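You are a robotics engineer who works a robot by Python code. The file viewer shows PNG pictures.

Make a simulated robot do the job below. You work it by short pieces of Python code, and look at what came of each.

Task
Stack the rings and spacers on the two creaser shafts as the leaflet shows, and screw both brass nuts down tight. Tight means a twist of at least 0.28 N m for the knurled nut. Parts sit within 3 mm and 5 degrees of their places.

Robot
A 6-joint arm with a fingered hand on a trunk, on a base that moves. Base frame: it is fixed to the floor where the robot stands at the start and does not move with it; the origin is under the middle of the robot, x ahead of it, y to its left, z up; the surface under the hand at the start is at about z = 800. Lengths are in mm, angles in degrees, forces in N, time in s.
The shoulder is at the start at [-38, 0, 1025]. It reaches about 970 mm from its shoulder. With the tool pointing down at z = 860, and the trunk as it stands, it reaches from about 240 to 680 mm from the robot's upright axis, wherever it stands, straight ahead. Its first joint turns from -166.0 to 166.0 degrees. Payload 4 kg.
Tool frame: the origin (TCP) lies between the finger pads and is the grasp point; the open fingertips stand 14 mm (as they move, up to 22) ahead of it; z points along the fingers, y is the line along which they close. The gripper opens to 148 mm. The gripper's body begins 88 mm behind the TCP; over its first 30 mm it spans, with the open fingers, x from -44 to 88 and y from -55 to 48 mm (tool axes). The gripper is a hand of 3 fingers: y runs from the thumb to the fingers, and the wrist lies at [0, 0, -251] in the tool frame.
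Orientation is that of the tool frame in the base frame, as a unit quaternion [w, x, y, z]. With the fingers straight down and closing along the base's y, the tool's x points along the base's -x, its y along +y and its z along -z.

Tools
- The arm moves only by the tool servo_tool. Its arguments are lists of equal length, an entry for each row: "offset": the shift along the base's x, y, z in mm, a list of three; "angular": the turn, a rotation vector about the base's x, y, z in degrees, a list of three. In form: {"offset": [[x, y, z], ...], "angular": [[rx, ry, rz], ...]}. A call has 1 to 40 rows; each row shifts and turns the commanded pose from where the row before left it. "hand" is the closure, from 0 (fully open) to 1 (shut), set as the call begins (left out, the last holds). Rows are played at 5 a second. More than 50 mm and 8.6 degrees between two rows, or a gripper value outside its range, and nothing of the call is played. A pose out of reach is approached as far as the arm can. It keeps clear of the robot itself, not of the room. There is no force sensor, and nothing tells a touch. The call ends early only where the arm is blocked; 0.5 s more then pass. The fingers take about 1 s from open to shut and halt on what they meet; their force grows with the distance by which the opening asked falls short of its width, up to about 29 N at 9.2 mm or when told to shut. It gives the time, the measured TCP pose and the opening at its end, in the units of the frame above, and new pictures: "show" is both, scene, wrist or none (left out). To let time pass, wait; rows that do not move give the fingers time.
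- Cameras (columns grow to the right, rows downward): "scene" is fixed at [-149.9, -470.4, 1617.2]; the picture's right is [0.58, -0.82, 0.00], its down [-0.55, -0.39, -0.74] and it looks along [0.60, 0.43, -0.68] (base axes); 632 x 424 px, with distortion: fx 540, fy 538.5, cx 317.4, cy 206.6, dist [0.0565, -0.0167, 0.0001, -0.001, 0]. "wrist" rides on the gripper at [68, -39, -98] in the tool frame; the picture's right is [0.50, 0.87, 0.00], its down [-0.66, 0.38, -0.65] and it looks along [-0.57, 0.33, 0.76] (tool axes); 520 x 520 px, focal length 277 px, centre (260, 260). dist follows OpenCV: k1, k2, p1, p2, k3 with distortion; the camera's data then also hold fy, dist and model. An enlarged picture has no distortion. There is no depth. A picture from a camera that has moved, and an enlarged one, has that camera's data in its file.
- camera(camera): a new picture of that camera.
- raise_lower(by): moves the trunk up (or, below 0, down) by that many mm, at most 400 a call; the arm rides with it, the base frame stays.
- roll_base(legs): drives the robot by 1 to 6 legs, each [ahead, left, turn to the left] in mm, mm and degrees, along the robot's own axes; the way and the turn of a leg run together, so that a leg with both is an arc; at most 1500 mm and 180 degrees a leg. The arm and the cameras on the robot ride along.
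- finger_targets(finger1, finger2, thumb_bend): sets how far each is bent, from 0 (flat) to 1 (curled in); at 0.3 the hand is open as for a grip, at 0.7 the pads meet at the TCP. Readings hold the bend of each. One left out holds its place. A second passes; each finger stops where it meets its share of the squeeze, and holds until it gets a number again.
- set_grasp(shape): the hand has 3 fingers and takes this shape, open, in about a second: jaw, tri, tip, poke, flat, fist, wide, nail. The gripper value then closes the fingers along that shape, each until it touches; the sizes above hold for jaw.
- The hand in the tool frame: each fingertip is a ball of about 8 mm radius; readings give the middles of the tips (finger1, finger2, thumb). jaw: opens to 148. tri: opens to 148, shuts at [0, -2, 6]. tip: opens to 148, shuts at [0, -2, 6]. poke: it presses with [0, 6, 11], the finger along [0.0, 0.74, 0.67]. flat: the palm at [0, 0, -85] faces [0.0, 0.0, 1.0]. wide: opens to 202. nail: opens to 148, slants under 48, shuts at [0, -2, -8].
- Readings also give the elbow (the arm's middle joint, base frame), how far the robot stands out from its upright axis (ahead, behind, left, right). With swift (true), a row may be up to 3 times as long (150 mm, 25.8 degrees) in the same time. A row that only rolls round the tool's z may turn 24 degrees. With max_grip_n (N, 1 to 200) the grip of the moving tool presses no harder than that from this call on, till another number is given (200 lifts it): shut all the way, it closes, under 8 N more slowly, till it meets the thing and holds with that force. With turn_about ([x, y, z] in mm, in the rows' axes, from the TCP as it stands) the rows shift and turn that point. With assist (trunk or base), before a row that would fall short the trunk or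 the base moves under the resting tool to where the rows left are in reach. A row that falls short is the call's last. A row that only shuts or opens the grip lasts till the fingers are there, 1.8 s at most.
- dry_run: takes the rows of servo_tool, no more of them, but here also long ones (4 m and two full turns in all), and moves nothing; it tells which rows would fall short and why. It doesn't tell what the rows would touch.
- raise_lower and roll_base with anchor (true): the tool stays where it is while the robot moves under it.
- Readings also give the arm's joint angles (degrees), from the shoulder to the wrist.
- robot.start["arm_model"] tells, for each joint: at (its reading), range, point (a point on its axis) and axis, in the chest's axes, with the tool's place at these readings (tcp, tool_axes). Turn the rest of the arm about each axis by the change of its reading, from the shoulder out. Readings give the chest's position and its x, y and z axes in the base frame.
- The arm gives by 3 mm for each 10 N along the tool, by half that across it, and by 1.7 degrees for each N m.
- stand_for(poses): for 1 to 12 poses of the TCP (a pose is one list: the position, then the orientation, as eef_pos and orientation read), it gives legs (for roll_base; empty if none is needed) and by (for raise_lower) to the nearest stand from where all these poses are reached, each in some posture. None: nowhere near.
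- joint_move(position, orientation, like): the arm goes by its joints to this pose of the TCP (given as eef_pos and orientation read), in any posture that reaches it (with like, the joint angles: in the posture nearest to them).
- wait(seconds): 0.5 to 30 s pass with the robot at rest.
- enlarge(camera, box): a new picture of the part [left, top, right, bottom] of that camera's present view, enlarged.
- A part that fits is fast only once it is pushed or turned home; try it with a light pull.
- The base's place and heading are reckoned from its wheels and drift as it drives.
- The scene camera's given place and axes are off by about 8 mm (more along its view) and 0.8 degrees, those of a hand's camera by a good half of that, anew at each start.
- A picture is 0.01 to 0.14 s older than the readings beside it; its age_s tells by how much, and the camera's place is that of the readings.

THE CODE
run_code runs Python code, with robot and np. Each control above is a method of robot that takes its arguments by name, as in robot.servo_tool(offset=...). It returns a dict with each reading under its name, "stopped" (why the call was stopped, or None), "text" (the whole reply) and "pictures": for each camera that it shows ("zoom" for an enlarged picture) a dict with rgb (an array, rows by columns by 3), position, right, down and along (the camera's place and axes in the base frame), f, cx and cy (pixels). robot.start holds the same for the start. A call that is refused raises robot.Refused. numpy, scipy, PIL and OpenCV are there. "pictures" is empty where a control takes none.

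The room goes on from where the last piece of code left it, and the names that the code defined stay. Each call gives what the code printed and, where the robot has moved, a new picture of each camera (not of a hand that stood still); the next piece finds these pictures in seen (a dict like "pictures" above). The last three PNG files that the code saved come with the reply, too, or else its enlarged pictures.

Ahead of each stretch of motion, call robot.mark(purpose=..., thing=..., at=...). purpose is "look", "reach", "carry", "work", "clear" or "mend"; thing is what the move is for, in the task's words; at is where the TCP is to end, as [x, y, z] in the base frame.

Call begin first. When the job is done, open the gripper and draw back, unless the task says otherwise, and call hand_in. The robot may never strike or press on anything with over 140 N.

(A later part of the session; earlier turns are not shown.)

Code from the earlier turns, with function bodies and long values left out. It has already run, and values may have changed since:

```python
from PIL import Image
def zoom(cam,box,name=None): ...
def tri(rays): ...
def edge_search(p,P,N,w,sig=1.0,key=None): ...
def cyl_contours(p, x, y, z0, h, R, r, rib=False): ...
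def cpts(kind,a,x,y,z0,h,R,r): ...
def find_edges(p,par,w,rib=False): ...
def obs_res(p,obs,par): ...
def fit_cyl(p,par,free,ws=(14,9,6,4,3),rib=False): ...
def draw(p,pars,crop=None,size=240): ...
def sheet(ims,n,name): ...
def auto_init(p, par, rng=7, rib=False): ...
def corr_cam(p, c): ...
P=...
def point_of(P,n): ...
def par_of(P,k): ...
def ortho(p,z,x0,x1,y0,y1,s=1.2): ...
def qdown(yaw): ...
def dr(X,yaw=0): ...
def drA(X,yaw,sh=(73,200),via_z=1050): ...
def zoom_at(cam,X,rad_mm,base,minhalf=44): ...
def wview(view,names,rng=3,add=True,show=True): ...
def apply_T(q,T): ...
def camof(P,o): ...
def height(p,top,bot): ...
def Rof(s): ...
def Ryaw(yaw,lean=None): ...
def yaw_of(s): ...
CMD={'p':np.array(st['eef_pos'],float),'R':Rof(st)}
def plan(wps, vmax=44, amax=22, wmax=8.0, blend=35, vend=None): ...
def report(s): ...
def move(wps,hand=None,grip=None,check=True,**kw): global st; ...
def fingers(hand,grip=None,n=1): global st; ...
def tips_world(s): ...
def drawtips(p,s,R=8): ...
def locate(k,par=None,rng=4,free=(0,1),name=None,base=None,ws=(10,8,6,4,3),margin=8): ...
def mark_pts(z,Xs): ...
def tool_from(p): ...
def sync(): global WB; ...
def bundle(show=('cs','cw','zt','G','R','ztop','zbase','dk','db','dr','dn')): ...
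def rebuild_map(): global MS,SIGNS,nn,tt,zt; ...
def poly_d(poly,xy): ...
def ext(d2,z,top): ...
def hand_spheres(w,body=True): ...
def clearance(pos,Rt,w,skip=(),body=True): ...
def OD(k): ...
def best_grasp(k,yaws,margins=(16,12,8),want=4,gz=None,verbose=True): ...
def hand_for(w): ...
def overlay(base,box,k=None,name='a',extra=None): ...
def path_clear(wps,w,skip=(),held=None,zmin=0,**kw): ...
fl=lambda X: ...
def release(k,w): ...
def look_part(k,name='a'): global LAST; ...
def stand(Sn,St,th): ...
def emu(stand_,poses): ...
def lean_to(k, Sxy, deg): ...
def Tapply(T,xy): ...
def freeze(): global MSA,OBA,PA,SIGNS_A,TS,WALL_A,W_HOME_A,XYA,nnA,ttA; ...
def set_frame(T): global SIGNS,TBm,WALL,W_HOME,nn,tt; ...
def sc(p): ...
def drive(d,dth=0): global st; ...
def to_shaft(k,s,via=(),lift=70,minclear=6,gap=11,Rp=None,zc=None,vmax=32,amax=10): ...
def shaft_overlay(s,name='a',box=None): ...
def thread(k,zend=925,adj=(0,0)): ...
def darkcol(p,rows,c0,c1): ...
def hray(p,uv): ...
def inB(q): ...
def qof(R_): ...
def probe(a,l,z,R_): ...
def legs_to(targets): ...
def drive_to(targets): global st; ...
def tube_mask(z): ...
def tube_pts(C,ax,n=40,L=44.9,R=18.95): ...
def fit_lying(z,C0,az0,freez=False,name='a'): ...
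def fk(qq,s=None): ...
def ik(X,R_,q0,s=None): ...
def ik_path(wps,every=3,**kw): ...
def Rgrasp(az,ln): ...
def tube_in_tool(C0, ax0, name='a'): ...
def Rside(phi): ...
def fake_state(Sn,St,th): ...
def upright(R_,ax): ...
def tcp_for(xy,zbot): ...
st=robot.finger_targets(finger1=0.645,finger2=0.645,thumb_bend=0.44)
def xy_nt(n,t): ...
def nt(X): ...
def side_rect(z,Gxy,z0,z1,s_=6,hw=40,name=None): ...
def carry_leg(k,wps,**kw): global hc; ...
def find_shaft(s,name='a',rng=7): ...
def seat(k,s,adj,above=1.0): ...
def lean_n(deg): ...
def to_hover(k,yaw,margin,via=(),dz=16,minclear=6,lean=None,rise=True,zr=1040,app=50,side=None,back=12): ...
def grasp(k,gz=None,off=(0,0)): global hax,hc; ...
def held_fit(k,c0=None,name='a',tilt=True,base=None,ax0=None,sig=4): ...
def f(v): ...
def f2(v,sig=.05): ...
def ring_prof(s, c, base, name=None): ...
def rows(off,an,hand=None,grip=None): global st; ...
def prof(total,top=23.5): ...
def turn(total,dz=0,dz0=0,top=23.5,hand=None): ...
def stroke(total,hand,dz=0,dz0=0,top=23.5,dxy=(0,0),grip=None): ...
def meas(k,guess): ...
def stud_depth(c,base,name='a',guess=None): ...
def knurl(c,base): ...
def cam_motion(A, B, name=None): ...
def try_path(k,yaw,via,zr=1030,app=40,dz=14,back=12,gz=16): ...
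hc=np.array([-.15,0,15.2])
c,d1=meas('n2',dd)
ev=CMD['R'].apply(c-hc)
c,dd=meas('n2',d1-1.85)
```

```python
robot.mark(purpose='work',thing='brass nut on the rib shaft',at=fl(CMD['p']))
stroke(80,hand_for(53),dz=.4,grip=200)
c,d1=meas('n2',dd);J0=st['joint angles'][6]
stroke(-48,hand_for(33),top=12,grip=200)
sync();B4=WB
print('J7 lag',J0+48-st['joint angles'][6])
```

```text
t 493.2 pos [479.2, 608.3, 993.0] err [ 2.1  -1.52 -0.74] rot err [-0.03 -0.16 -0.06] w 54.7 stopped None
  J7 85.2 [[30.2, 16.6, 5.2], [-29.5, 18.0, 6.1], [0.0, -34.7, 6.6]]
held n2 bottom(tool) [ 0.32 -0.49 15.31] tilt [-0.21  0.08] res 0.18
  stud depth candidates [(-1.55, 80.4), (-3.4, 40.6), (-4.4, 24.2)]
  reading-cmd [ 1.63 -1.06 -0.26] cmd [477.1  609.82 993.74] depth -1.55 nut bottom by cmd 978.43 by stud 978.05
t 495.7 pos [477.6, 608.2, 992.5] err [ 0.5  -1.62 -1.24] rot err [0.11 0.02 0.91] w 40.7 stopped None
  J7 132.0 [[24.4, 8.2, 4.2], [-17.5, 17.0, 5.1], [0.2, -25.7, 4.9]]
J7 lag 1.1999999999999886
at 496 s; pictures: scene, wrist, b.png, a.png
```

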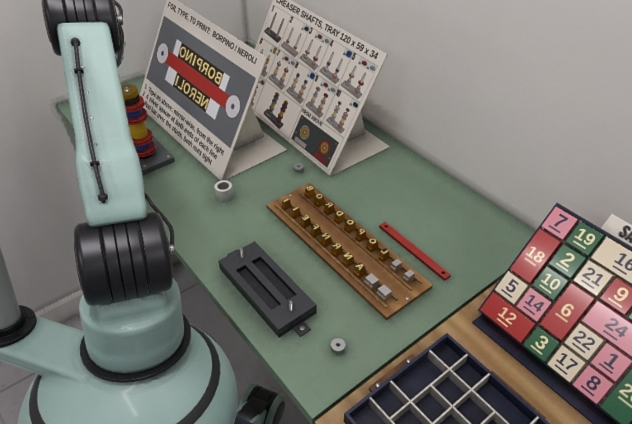

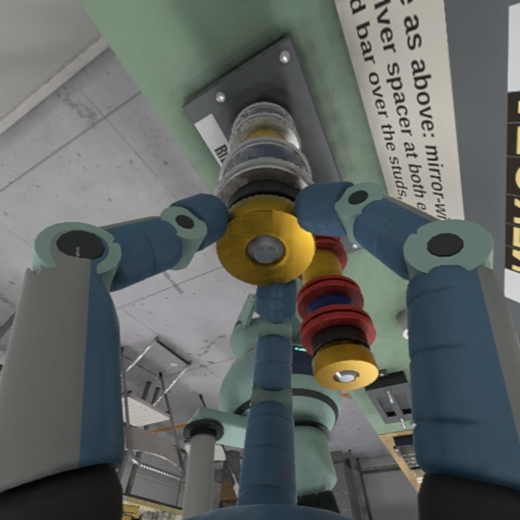

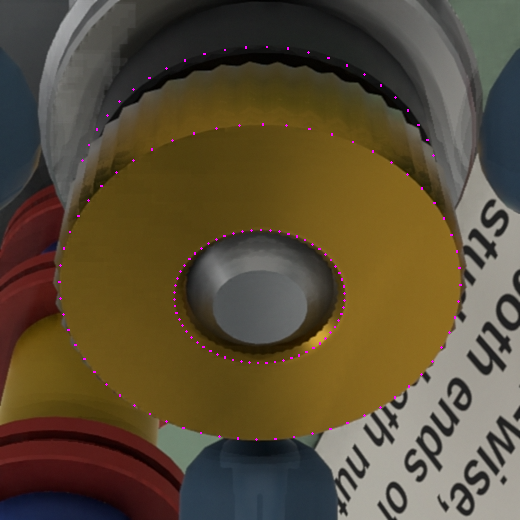

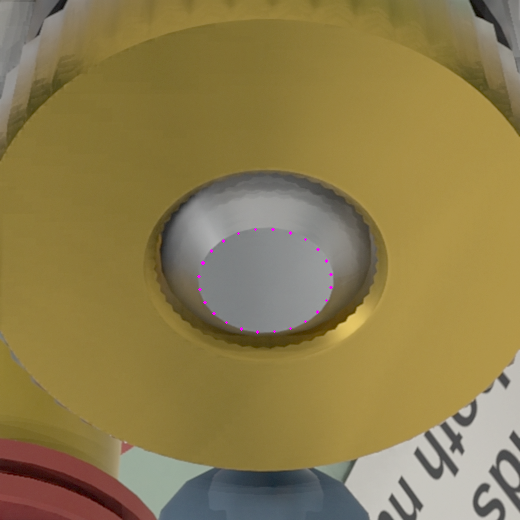

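```python
robot.mark(purpose='clear',thing='brass nut on the rib shaft',at=fl(np.r_[CMD['p'][:2],1035]))
fingers(hand_for(66));print(st['joint angles'])
c,dd=meas('n2',-1.7);B5=WB
cam_motion(B4,B5)
zoom_at('wrist',np.r_[P['G'],930],85,WB);Image.fromarray(zoom_at('wrist',np.r_[P['G'],940],80,WB)['rgb']).save('c.png')
```

```text
t 496.9 pos [479.7, 608.0, 994.3] err [ 2.6  -1.82  0.56] rot err [ 0.13 -0.1  -0.15] w 67.8 stopped None
[[36.7, 19.6, 6.4], [-34.4, 21.5, 4.9], [0.3, -41.2, 5.3]] [0.52, 0.52, 0.51]
[-41.7, 39.9, 0.0, 48.6, -7.2, 83.4, 132.9]
held n2 bottom(tool) [-1.12 -0.85 15.52] tilt [-0.07  0.07] res 0.19
  stud depth candidates [(-1.6, 70.9), (-3.45, 34.3), (-4.4, 19.8)]
  reading-cmd [ 2.41 -1.09  0.22] cmd [477.1  609.82 993.74] depth -1.6 nut bottom by cmd 978.22 by stud 978.0
hand moved [1.37 0.21 0.85] turned [-0.17 -0.09 -1.07] sd [0.03 0.03 0.01] n [104   2  50] res 0.16 -> torque ~ 0.63 N m
at 497 s; pictures: scene, wrist, b.png, a.png, c.png
```

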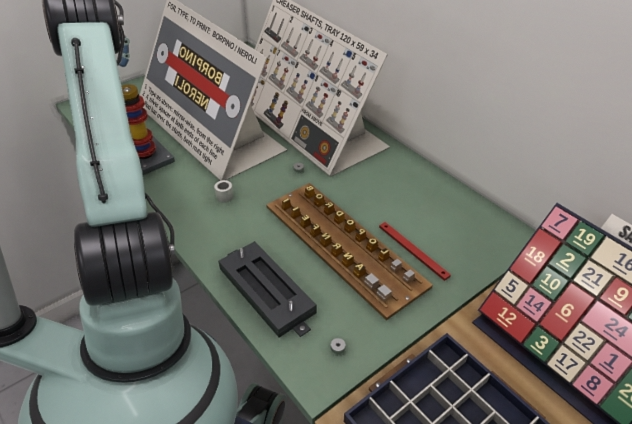

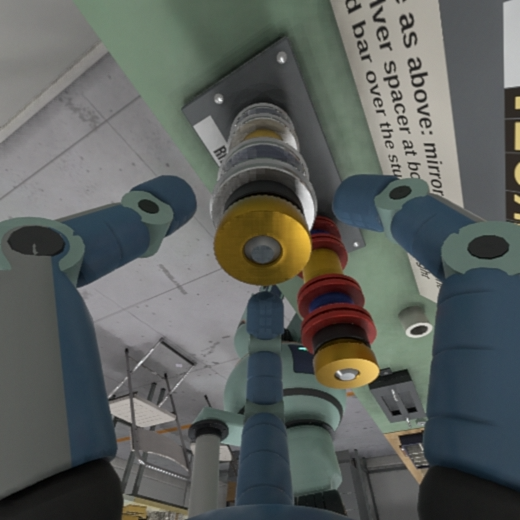

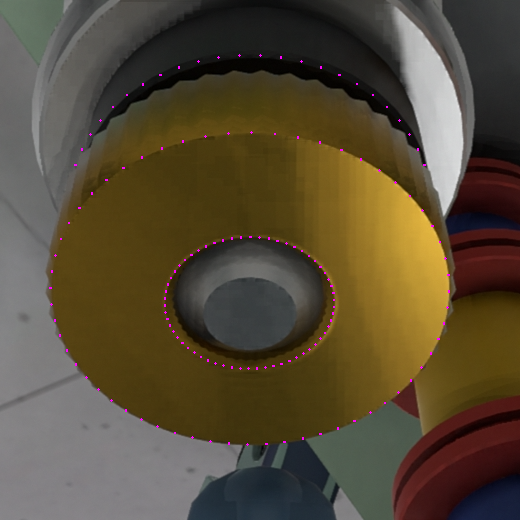

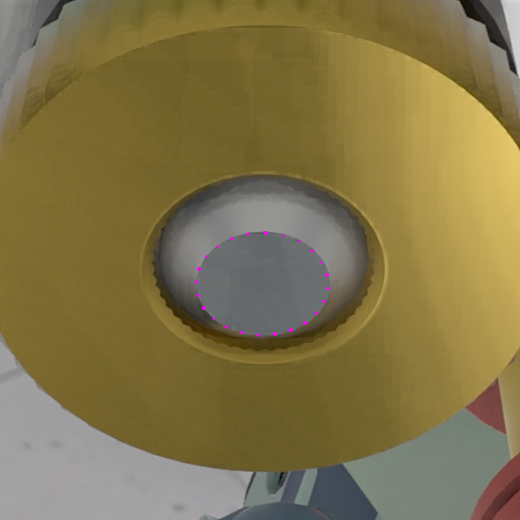

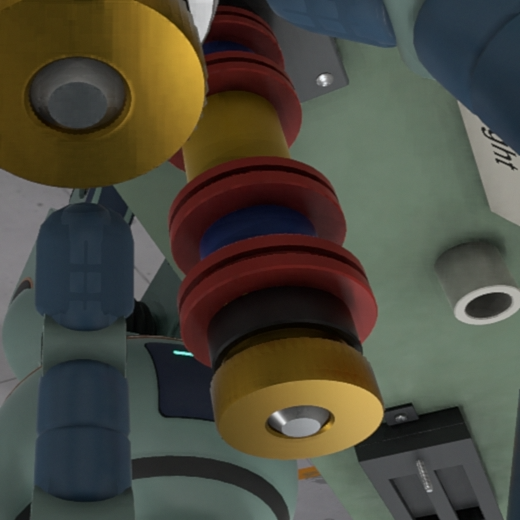

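```python
end=np.r_[xy_nt(290,430),1090]
wps=[(np.r_[CMD['p'][:2],1038],CMD['R'],24),(np.r_[xy_nt(300,580),1062],Ryaw(-150),60),(end,Ryaw(-125))]
assert path_clear(wps,104,amax=14)>8
robot.mark(purpose='clear',thing='creaser shafts',at=fl(end))
move(wps,hand=hand_for(104),amax=14)
zoom('scene',[70,60,190,180],'a');zoom('scene',[140,120,470,400],'b')
```

```text
path clearance (np.float64(30.9), 'R', array([ 473.,  594., 1037.])) 10 rows
t 499.5 pos [397.7, 341.7, 1089.0] err [ 0.97 -2.39 -1.  ] rot err [0.   0.   0.03] w 101.7 stopped None
at 499 s; pictures: scene, wrist, a.png, b.png
```

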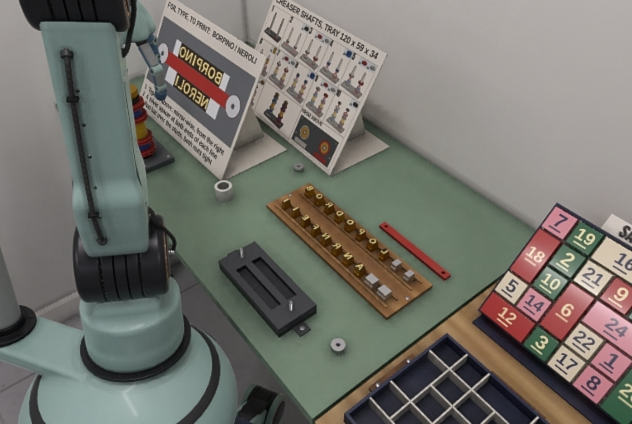

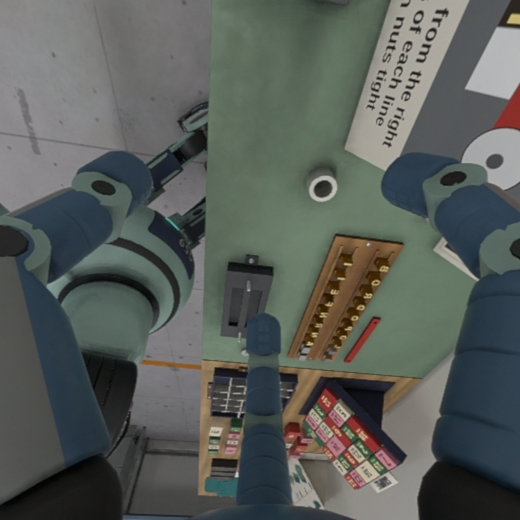

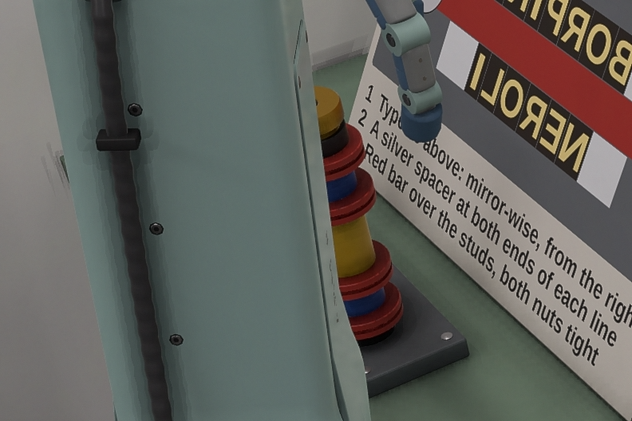

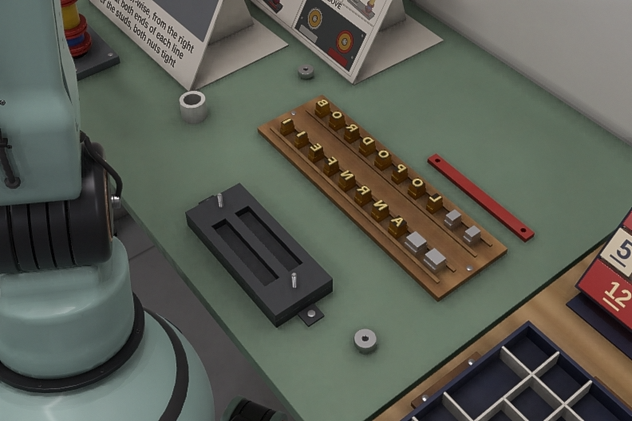

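Request:
hand_in()

```text
Handed in.
```

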